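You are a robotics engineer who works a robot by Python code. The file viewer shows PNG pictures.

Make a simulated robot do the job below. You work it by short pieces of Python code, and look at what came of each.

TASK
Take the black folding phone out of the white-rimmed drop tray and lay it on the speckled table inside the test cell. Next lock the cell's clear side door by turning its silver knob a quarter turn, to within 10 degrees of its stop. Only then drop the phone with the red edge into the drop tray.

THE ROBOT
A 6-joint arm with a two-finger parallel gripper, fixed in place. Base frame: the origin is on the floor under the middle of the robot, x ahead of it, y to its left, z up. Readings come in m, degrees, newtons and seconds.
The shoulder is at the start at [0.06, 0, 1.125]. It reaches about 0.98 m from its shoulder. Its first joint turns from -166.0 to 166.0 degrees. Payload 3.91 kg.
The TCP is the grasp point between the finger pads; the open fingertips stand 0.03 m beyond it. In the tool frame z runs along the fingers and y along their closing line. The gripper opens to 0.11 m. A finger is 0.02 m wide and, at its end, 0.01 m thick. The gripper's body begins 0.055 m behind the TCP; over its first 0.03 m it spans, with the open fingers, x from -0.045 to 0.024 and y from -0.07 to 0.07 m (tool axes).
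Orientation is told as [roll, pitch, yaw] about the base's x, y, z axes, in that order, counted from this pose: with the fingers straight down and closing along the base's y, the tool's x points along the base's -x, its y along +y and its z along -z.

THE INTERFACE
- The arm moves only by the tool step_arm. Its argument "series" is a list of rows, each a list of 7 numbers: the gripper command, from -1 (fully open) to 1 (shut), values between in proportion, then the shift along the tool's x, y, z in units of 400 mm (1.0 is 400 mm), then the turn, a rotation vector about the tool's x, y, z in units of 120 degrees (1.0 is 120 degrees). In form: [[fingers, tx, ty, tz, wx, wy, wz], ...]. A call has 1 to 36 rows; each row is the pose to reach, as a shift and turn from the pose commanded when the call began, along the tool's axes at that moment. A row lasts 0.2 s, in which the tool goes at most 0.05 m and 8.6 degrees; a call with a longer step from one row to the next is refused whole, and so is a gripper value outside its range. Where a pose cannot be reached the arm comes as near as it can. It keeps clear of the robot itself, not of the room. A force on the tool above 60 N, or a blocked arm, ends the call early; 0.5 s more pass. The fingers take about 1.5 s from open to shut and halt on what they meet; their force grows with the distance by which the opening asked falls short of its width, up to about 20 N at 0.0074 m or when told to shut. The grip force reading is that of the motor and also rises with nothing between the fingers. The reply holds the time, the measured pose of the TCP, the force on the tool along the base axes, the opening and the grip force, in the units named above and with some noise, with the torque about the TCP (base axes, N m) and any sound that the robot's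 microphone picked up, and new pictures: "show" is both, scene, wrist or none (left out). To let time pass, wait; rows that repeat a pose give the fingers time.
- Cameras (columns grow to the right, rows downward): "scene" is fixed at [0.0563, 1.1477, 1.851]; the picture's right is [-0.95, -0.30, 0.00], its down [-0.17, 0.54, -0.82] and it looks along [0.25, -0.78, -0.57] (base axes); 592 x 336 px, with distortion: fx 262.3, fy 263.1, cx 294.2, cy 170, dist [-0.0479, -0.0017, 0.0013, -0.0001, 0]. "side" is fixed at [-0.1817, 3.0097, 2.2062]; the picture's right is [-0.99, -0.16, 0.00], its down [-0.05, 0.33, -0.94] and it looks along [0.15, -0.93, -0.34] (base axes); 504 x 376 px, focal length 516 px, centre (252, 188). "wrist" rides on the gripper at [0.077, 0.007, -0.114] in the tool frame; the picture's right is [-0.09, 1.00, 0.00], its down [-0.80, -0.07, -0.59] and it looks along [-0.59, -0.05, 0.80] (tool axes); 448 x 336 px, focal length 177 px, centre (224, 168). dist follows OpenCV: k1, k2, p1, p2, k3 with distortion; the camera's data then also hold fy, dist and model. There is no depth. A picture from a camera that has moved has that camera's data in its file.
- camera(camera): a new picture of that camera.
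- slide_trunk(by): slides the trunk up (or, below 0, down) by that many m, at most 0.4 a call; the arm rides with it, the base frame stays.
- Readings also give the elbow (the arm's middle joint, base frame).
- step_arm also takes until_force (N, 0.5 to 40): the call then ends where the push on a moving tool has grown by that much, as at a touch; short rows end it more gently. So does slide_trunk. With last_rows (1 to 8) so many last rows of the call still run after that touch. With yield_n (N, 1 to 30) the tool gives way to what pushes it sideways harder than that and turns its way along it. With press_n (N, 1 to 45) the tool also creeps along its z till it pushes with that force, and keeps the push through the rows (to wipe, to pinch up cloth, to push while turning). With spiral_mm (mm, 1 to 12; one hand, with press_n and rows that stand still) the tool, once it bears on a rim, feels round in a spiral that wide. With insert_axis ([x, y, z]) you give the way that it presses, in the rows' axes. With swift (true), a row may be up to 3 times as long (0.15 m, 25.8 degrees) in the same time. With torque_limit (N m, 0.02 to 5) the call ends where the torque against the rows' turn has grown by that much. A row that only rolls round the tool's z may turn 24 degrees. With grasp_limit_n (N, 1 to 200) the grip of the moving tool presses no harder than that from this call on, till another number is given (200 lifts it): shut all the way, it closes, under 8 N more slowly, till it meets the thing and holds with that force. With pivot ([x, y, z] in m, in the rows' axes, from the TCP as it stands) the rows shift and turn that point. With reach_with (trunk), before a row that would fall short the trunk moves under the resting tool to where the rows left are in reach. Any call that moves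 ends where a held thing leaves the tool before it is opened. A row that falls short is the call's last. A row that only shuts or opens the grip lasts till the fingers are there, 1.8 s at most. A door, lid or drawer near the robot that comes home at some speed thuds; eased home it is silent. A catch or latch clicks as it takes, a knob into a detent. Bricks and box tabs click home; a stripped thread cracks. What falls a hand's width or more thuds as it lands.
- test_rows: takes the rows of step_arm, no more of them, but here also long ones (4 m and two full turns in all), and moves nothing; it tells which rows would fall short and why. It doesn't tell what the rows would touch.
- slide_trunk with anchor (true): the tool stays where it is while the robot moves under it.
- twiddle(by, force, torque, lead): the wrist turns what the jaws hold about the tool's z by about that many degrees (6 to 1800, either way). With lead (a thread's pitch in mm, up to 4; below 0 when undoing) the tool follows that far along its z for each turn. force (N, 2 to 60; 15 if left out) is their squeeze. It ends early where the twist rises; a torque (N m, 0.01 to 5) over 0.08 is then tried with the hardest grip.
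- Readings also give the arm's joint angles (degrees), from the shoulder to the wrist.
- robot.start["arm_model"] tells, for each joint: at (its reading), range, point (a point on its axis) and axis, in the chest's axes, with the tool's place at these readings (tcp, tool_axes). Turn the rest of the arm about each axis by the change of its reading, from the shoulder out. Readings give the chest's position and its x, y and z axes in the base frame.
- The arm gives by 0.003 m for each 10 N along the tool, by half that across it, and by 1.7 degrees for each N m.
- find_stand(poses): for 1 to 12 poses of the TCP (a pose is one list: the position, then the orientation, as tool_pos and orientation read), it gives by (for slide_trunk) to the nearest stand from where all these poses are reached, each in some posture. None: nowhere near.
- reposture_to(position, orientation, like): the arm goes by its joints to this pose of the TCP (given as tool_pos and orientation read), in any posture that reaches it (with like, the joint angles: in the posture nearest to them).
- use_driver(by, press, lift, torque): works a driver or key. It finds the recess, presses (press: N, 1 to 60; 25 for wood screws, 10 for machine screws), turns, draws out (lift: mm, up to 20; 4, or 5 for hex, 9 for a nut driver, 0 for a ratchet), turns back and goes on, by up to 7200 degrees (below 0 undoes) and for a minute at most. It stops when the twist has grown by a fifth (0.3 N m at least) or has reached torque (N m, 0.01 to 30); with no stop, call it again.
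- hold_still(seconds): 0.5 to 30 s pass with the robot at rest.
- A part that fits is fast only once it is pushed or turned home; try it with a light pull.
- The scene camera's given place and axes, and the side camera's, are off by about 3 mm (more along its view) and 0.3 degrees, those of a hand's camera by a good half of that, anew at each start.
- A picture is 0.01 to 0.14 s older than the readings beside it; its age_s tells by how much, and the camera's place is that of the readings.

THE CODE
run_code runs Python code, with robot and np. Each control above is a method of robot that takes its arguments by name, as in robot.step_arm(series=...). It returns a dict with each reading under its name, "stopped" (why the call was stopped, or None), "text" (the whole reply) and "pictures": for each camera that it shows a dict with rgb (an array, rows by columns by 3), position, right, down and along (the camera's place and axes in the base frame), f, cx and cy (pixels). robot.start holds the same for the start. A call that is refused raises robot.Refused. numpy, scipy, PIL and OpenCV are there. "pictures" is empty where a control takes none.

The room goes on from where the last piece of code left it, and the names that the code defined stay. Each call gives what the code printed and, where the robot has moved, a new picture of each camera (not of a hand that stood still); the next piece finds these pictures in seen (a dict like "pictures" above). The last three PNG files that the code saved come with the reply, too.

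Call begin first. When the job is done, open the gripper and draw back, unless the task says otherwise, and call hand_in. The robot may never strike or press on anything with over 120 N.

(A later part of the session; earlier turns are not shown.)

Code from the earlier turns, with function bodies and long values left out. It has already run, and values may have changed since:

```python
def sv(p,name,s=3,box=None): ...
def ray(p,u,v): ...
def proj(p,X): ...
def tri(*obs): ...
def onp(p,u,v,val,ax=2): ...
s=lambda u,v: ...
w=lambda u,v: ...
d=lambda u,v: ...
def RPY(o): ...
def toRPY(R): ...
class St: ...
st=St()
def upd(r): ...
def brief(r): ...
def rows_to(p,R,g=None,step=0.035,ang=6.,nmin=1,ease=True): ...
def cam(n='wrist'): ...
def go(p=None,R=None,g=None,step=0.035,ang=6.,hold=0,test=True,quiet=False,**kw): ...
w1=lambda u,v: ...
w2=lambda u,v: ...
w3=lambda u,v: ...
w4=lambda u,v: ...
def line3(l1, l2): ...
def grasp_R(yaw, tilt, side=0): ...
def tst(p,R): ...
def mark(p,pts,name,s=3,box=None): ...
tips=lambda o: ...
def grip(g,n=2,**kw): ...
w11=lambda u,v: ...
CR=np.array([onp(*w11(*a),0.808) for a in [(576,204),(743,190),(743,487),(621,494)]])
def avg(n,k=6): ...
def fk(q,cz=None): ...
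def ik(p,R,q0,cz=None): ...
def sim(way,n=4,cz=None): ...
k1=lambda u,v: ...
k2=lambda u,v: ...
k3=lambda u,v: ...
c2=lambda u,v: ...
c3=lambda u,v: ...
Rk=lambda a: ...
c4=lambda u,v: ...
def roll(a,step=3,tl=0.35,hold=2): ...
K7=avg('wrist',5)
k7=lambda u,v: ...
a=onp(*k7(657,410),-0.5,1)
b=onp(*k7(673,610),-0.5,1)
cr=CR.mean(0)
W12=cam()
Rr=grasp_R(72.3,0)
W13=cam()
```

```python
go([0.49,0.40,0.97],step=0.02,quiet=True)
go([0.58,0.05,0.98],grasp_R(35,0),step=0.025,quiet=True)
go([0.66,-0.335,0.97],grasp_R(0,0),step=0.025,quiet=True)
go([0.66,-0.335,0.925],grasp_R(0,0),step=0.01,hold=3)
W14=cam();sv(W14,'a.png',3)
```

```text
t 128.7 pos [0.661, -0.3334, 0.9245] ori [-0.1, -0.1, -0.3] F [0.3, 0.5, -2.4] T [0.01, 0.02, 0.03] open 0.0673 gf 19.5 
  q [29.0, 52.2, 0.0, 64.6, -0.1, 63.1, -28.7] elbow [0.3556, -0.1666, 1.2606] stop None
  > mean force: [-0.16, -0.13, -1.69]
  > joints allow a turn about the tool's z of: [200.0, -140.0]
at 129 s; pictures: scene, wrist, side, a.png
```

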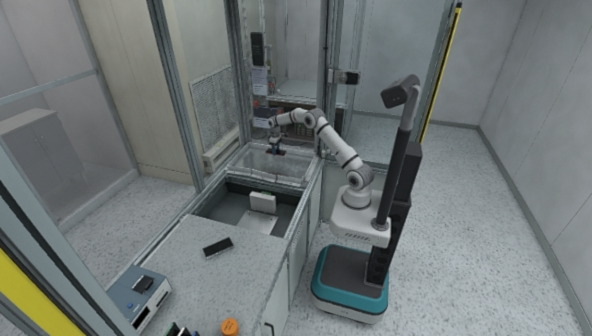

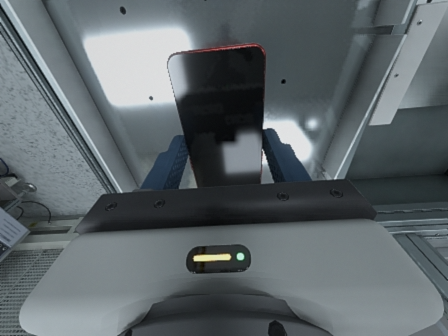

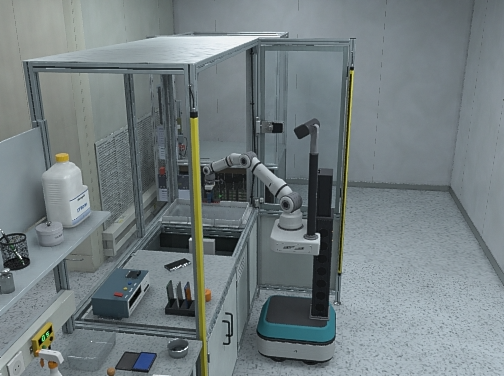

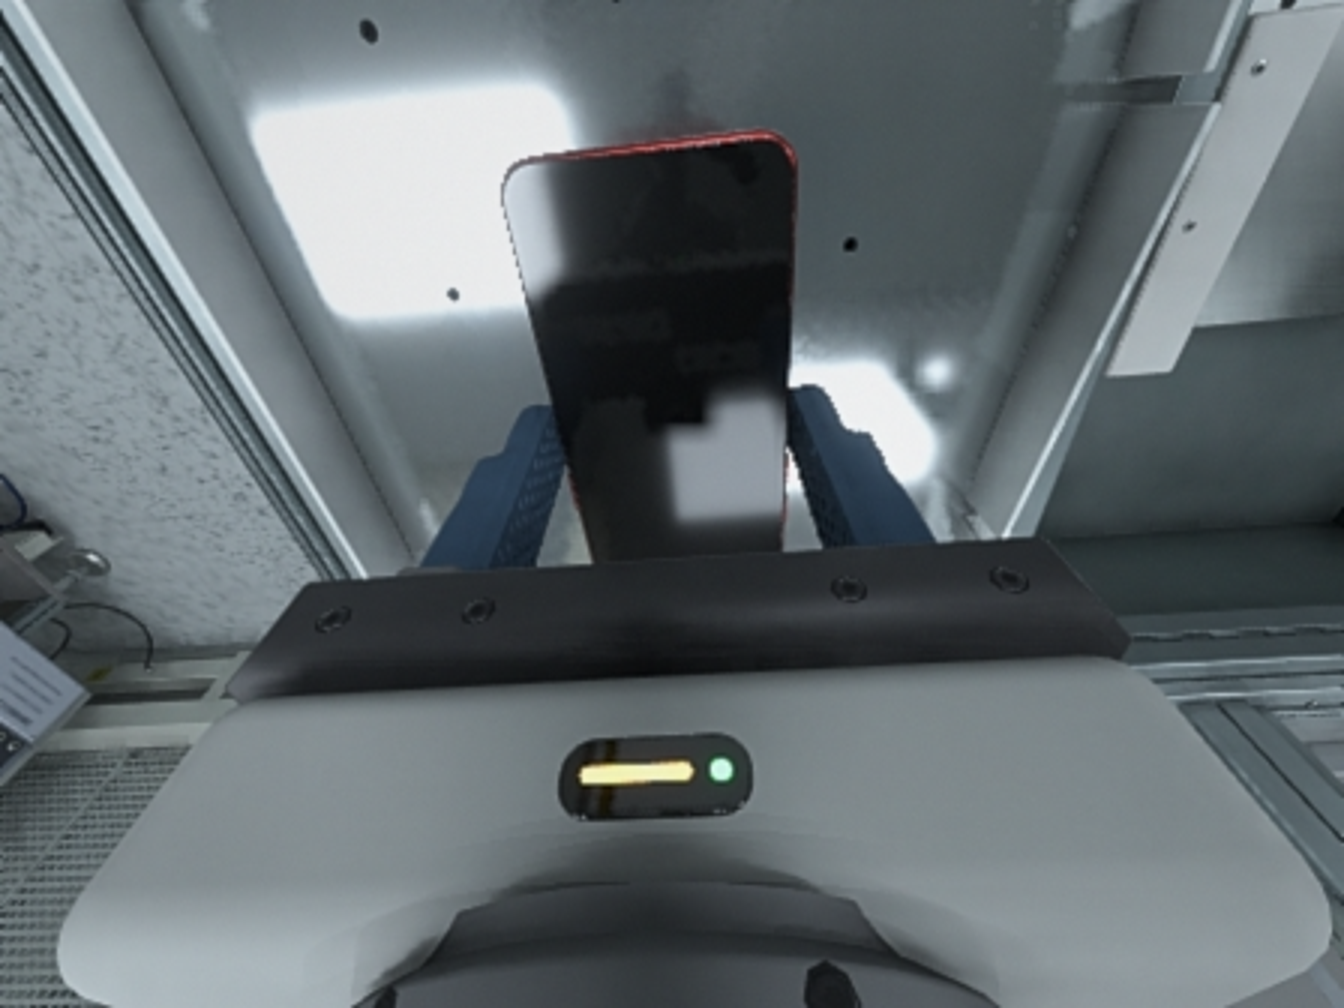

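```python
grip(-1,4)
r=upd(robot.hold_still(seconds=1));brief(r)
W15=cam();sv(W15,'a.png',3)
go([0.52,-0.15,1.15],grasp_R(0,0),step=0.03,hold=2)
S3=avg('scene',4);sv(S3,'b.png',5,(160,40,400,290))
sv(avg('side',4),'c.png',14,(240,100,310,155))
```

```text
t 130.3 pos [0.6615, -0.3335, 0.9243] ori [-0.1, 0.0, -0.2] F [-0.6, -0.1, -0.3] T [-0.03, 0.0, -0.01] open 0.1098 gf 0.1 
  q [29.0, 52.4, 0.0, 64.3, -0.1, 63.2, -28.7] elbow [0.3554, -0.1649, 1.2627] stop None
  > mean force: [0.14, -0.15, -0.4]
  > joints allow a turn about the tool's z of: [200.0, -140.0]
  > heard: thud
t 131.3 pos [0.6615, -0.3335, 0.9243] ori [-0.1, 0.0, -0.2] F [0.2, 0.4, 0.4] T [-0.02, 0.02, -0.05] open 0.1098 gf 0.1 
  q [29.0, 52.4, 0.0, 64.3, -0.1, 63.2, -28.7] elbow [0.3554, -0.1649, 1.2627] stop None
  > mean force: [0.05, 0.08, 0.07]
t 134.3 pos [0.5187, -0.1518, 1.1493] ori [0.2, 0.0, 0.2] F [-0.4, 0.5, -0.8] T [0.03, 0.0, -0.03] open 0.1098 gf 0.1 
  q [18.4, 11.7, 0.0, 95.8, 0.2, 72.4, -18.6] elbow [0.1729, -0.0374, 1.4281] stop None
  > mean force: [-0.5, 0.51, -0.01]
  > joints allow a turn about the tool's z of: [190.0, -150.0]
at 134 s; pictures: scene, wrist, side, a.png, b.png, c.png
```

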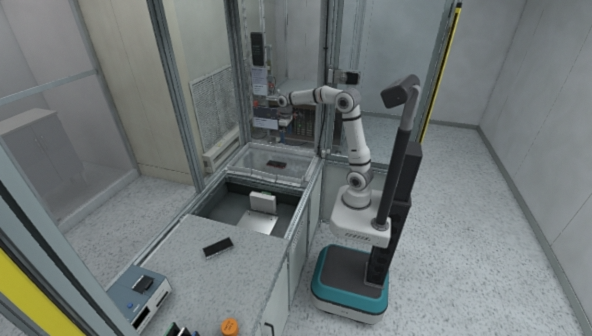

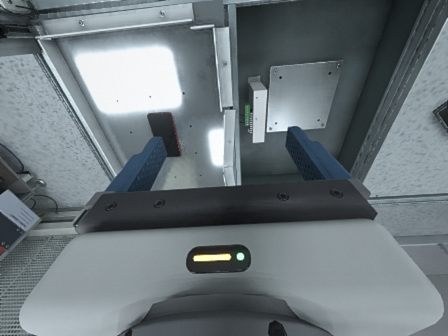

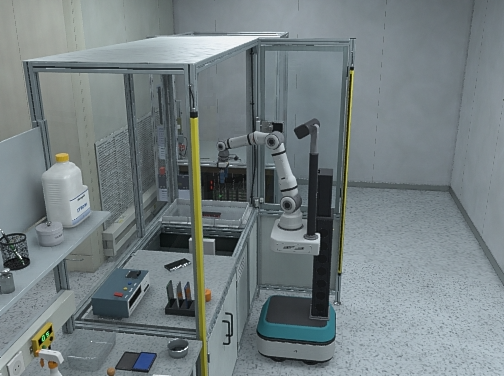

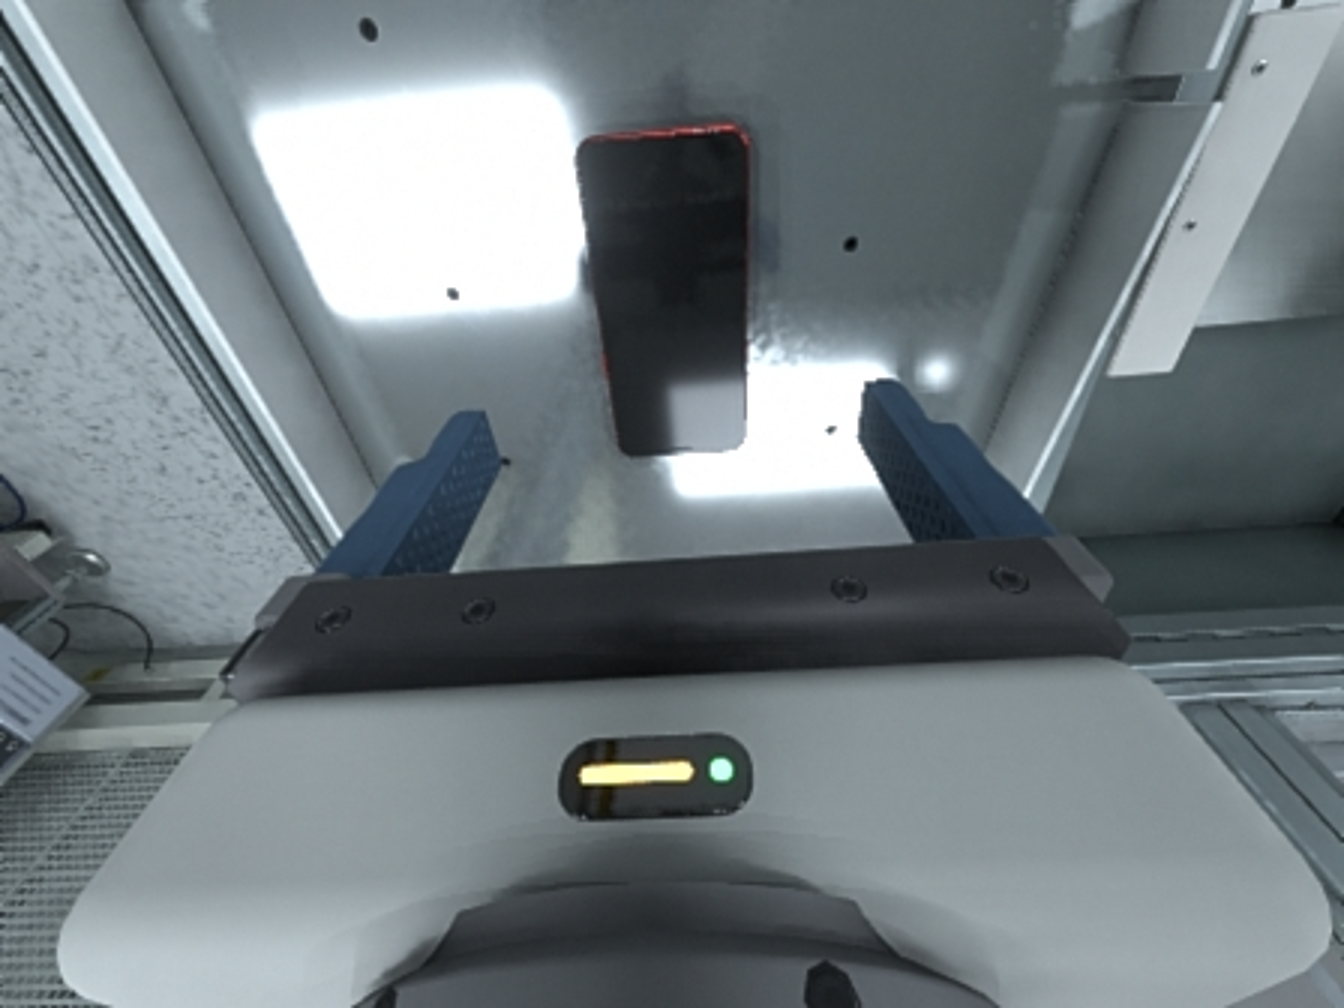

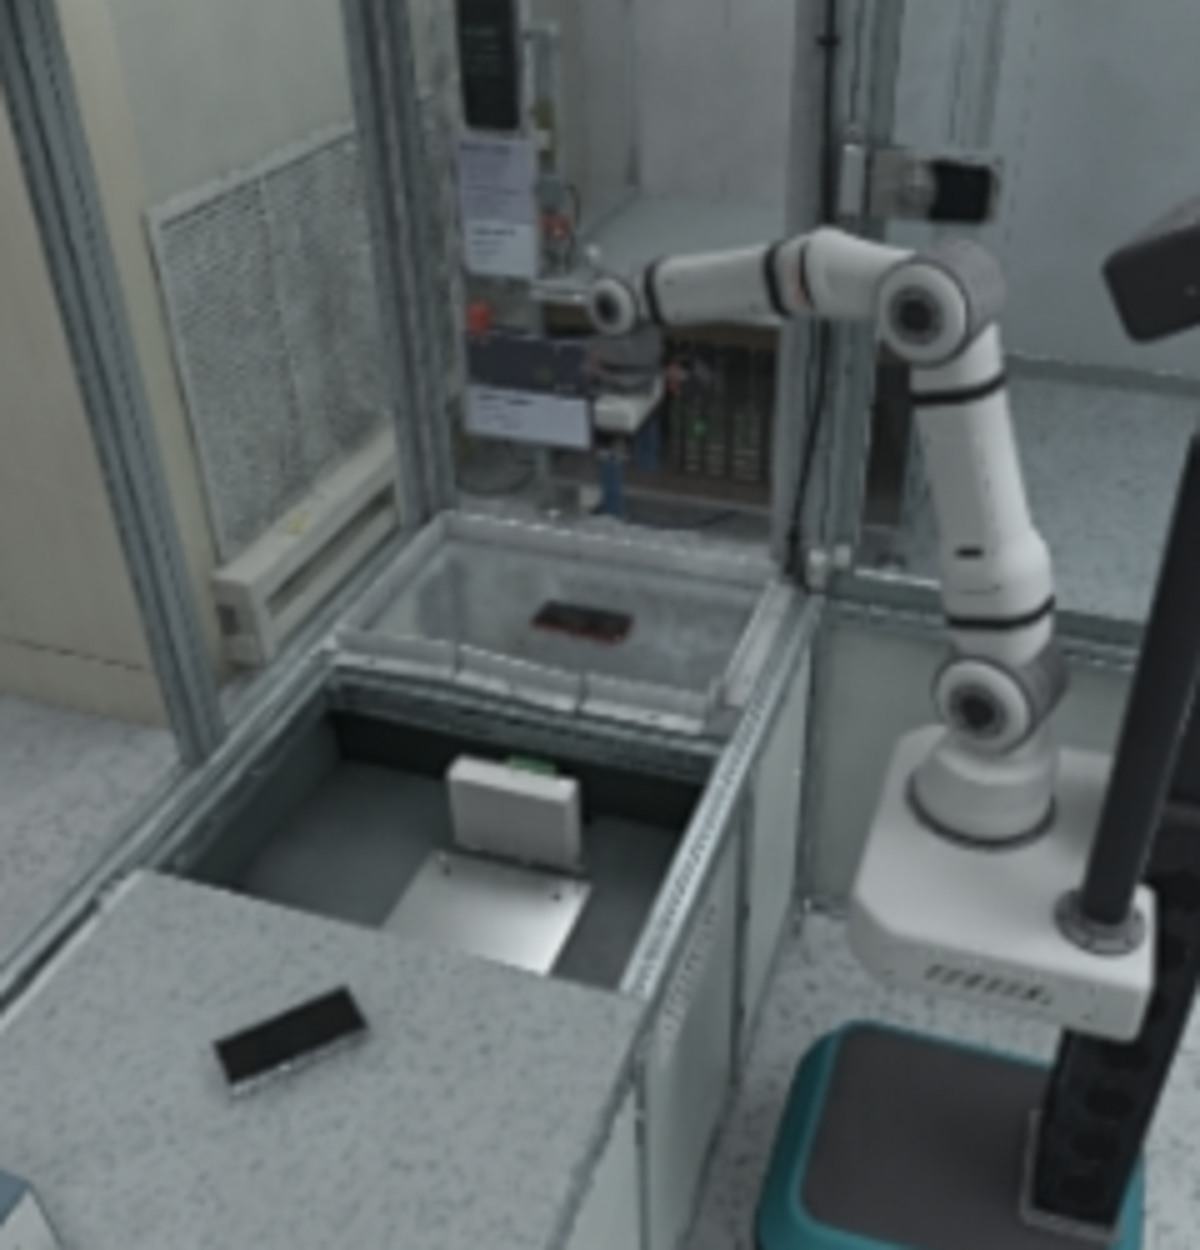

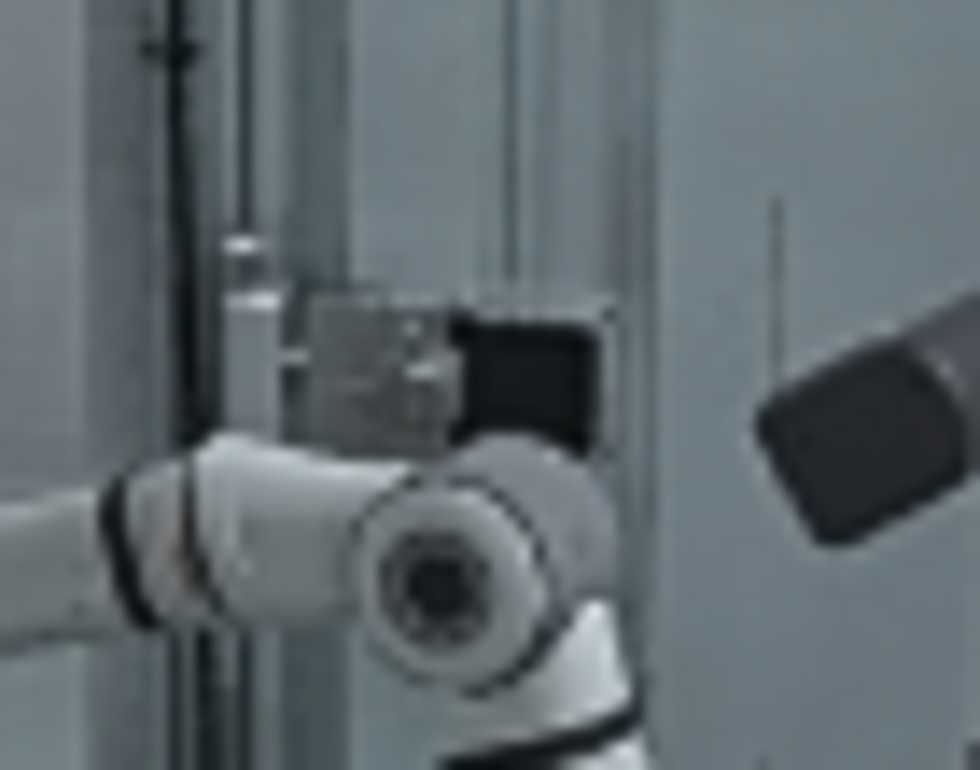

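Request:
hand_in()

```text
Handed in.
```

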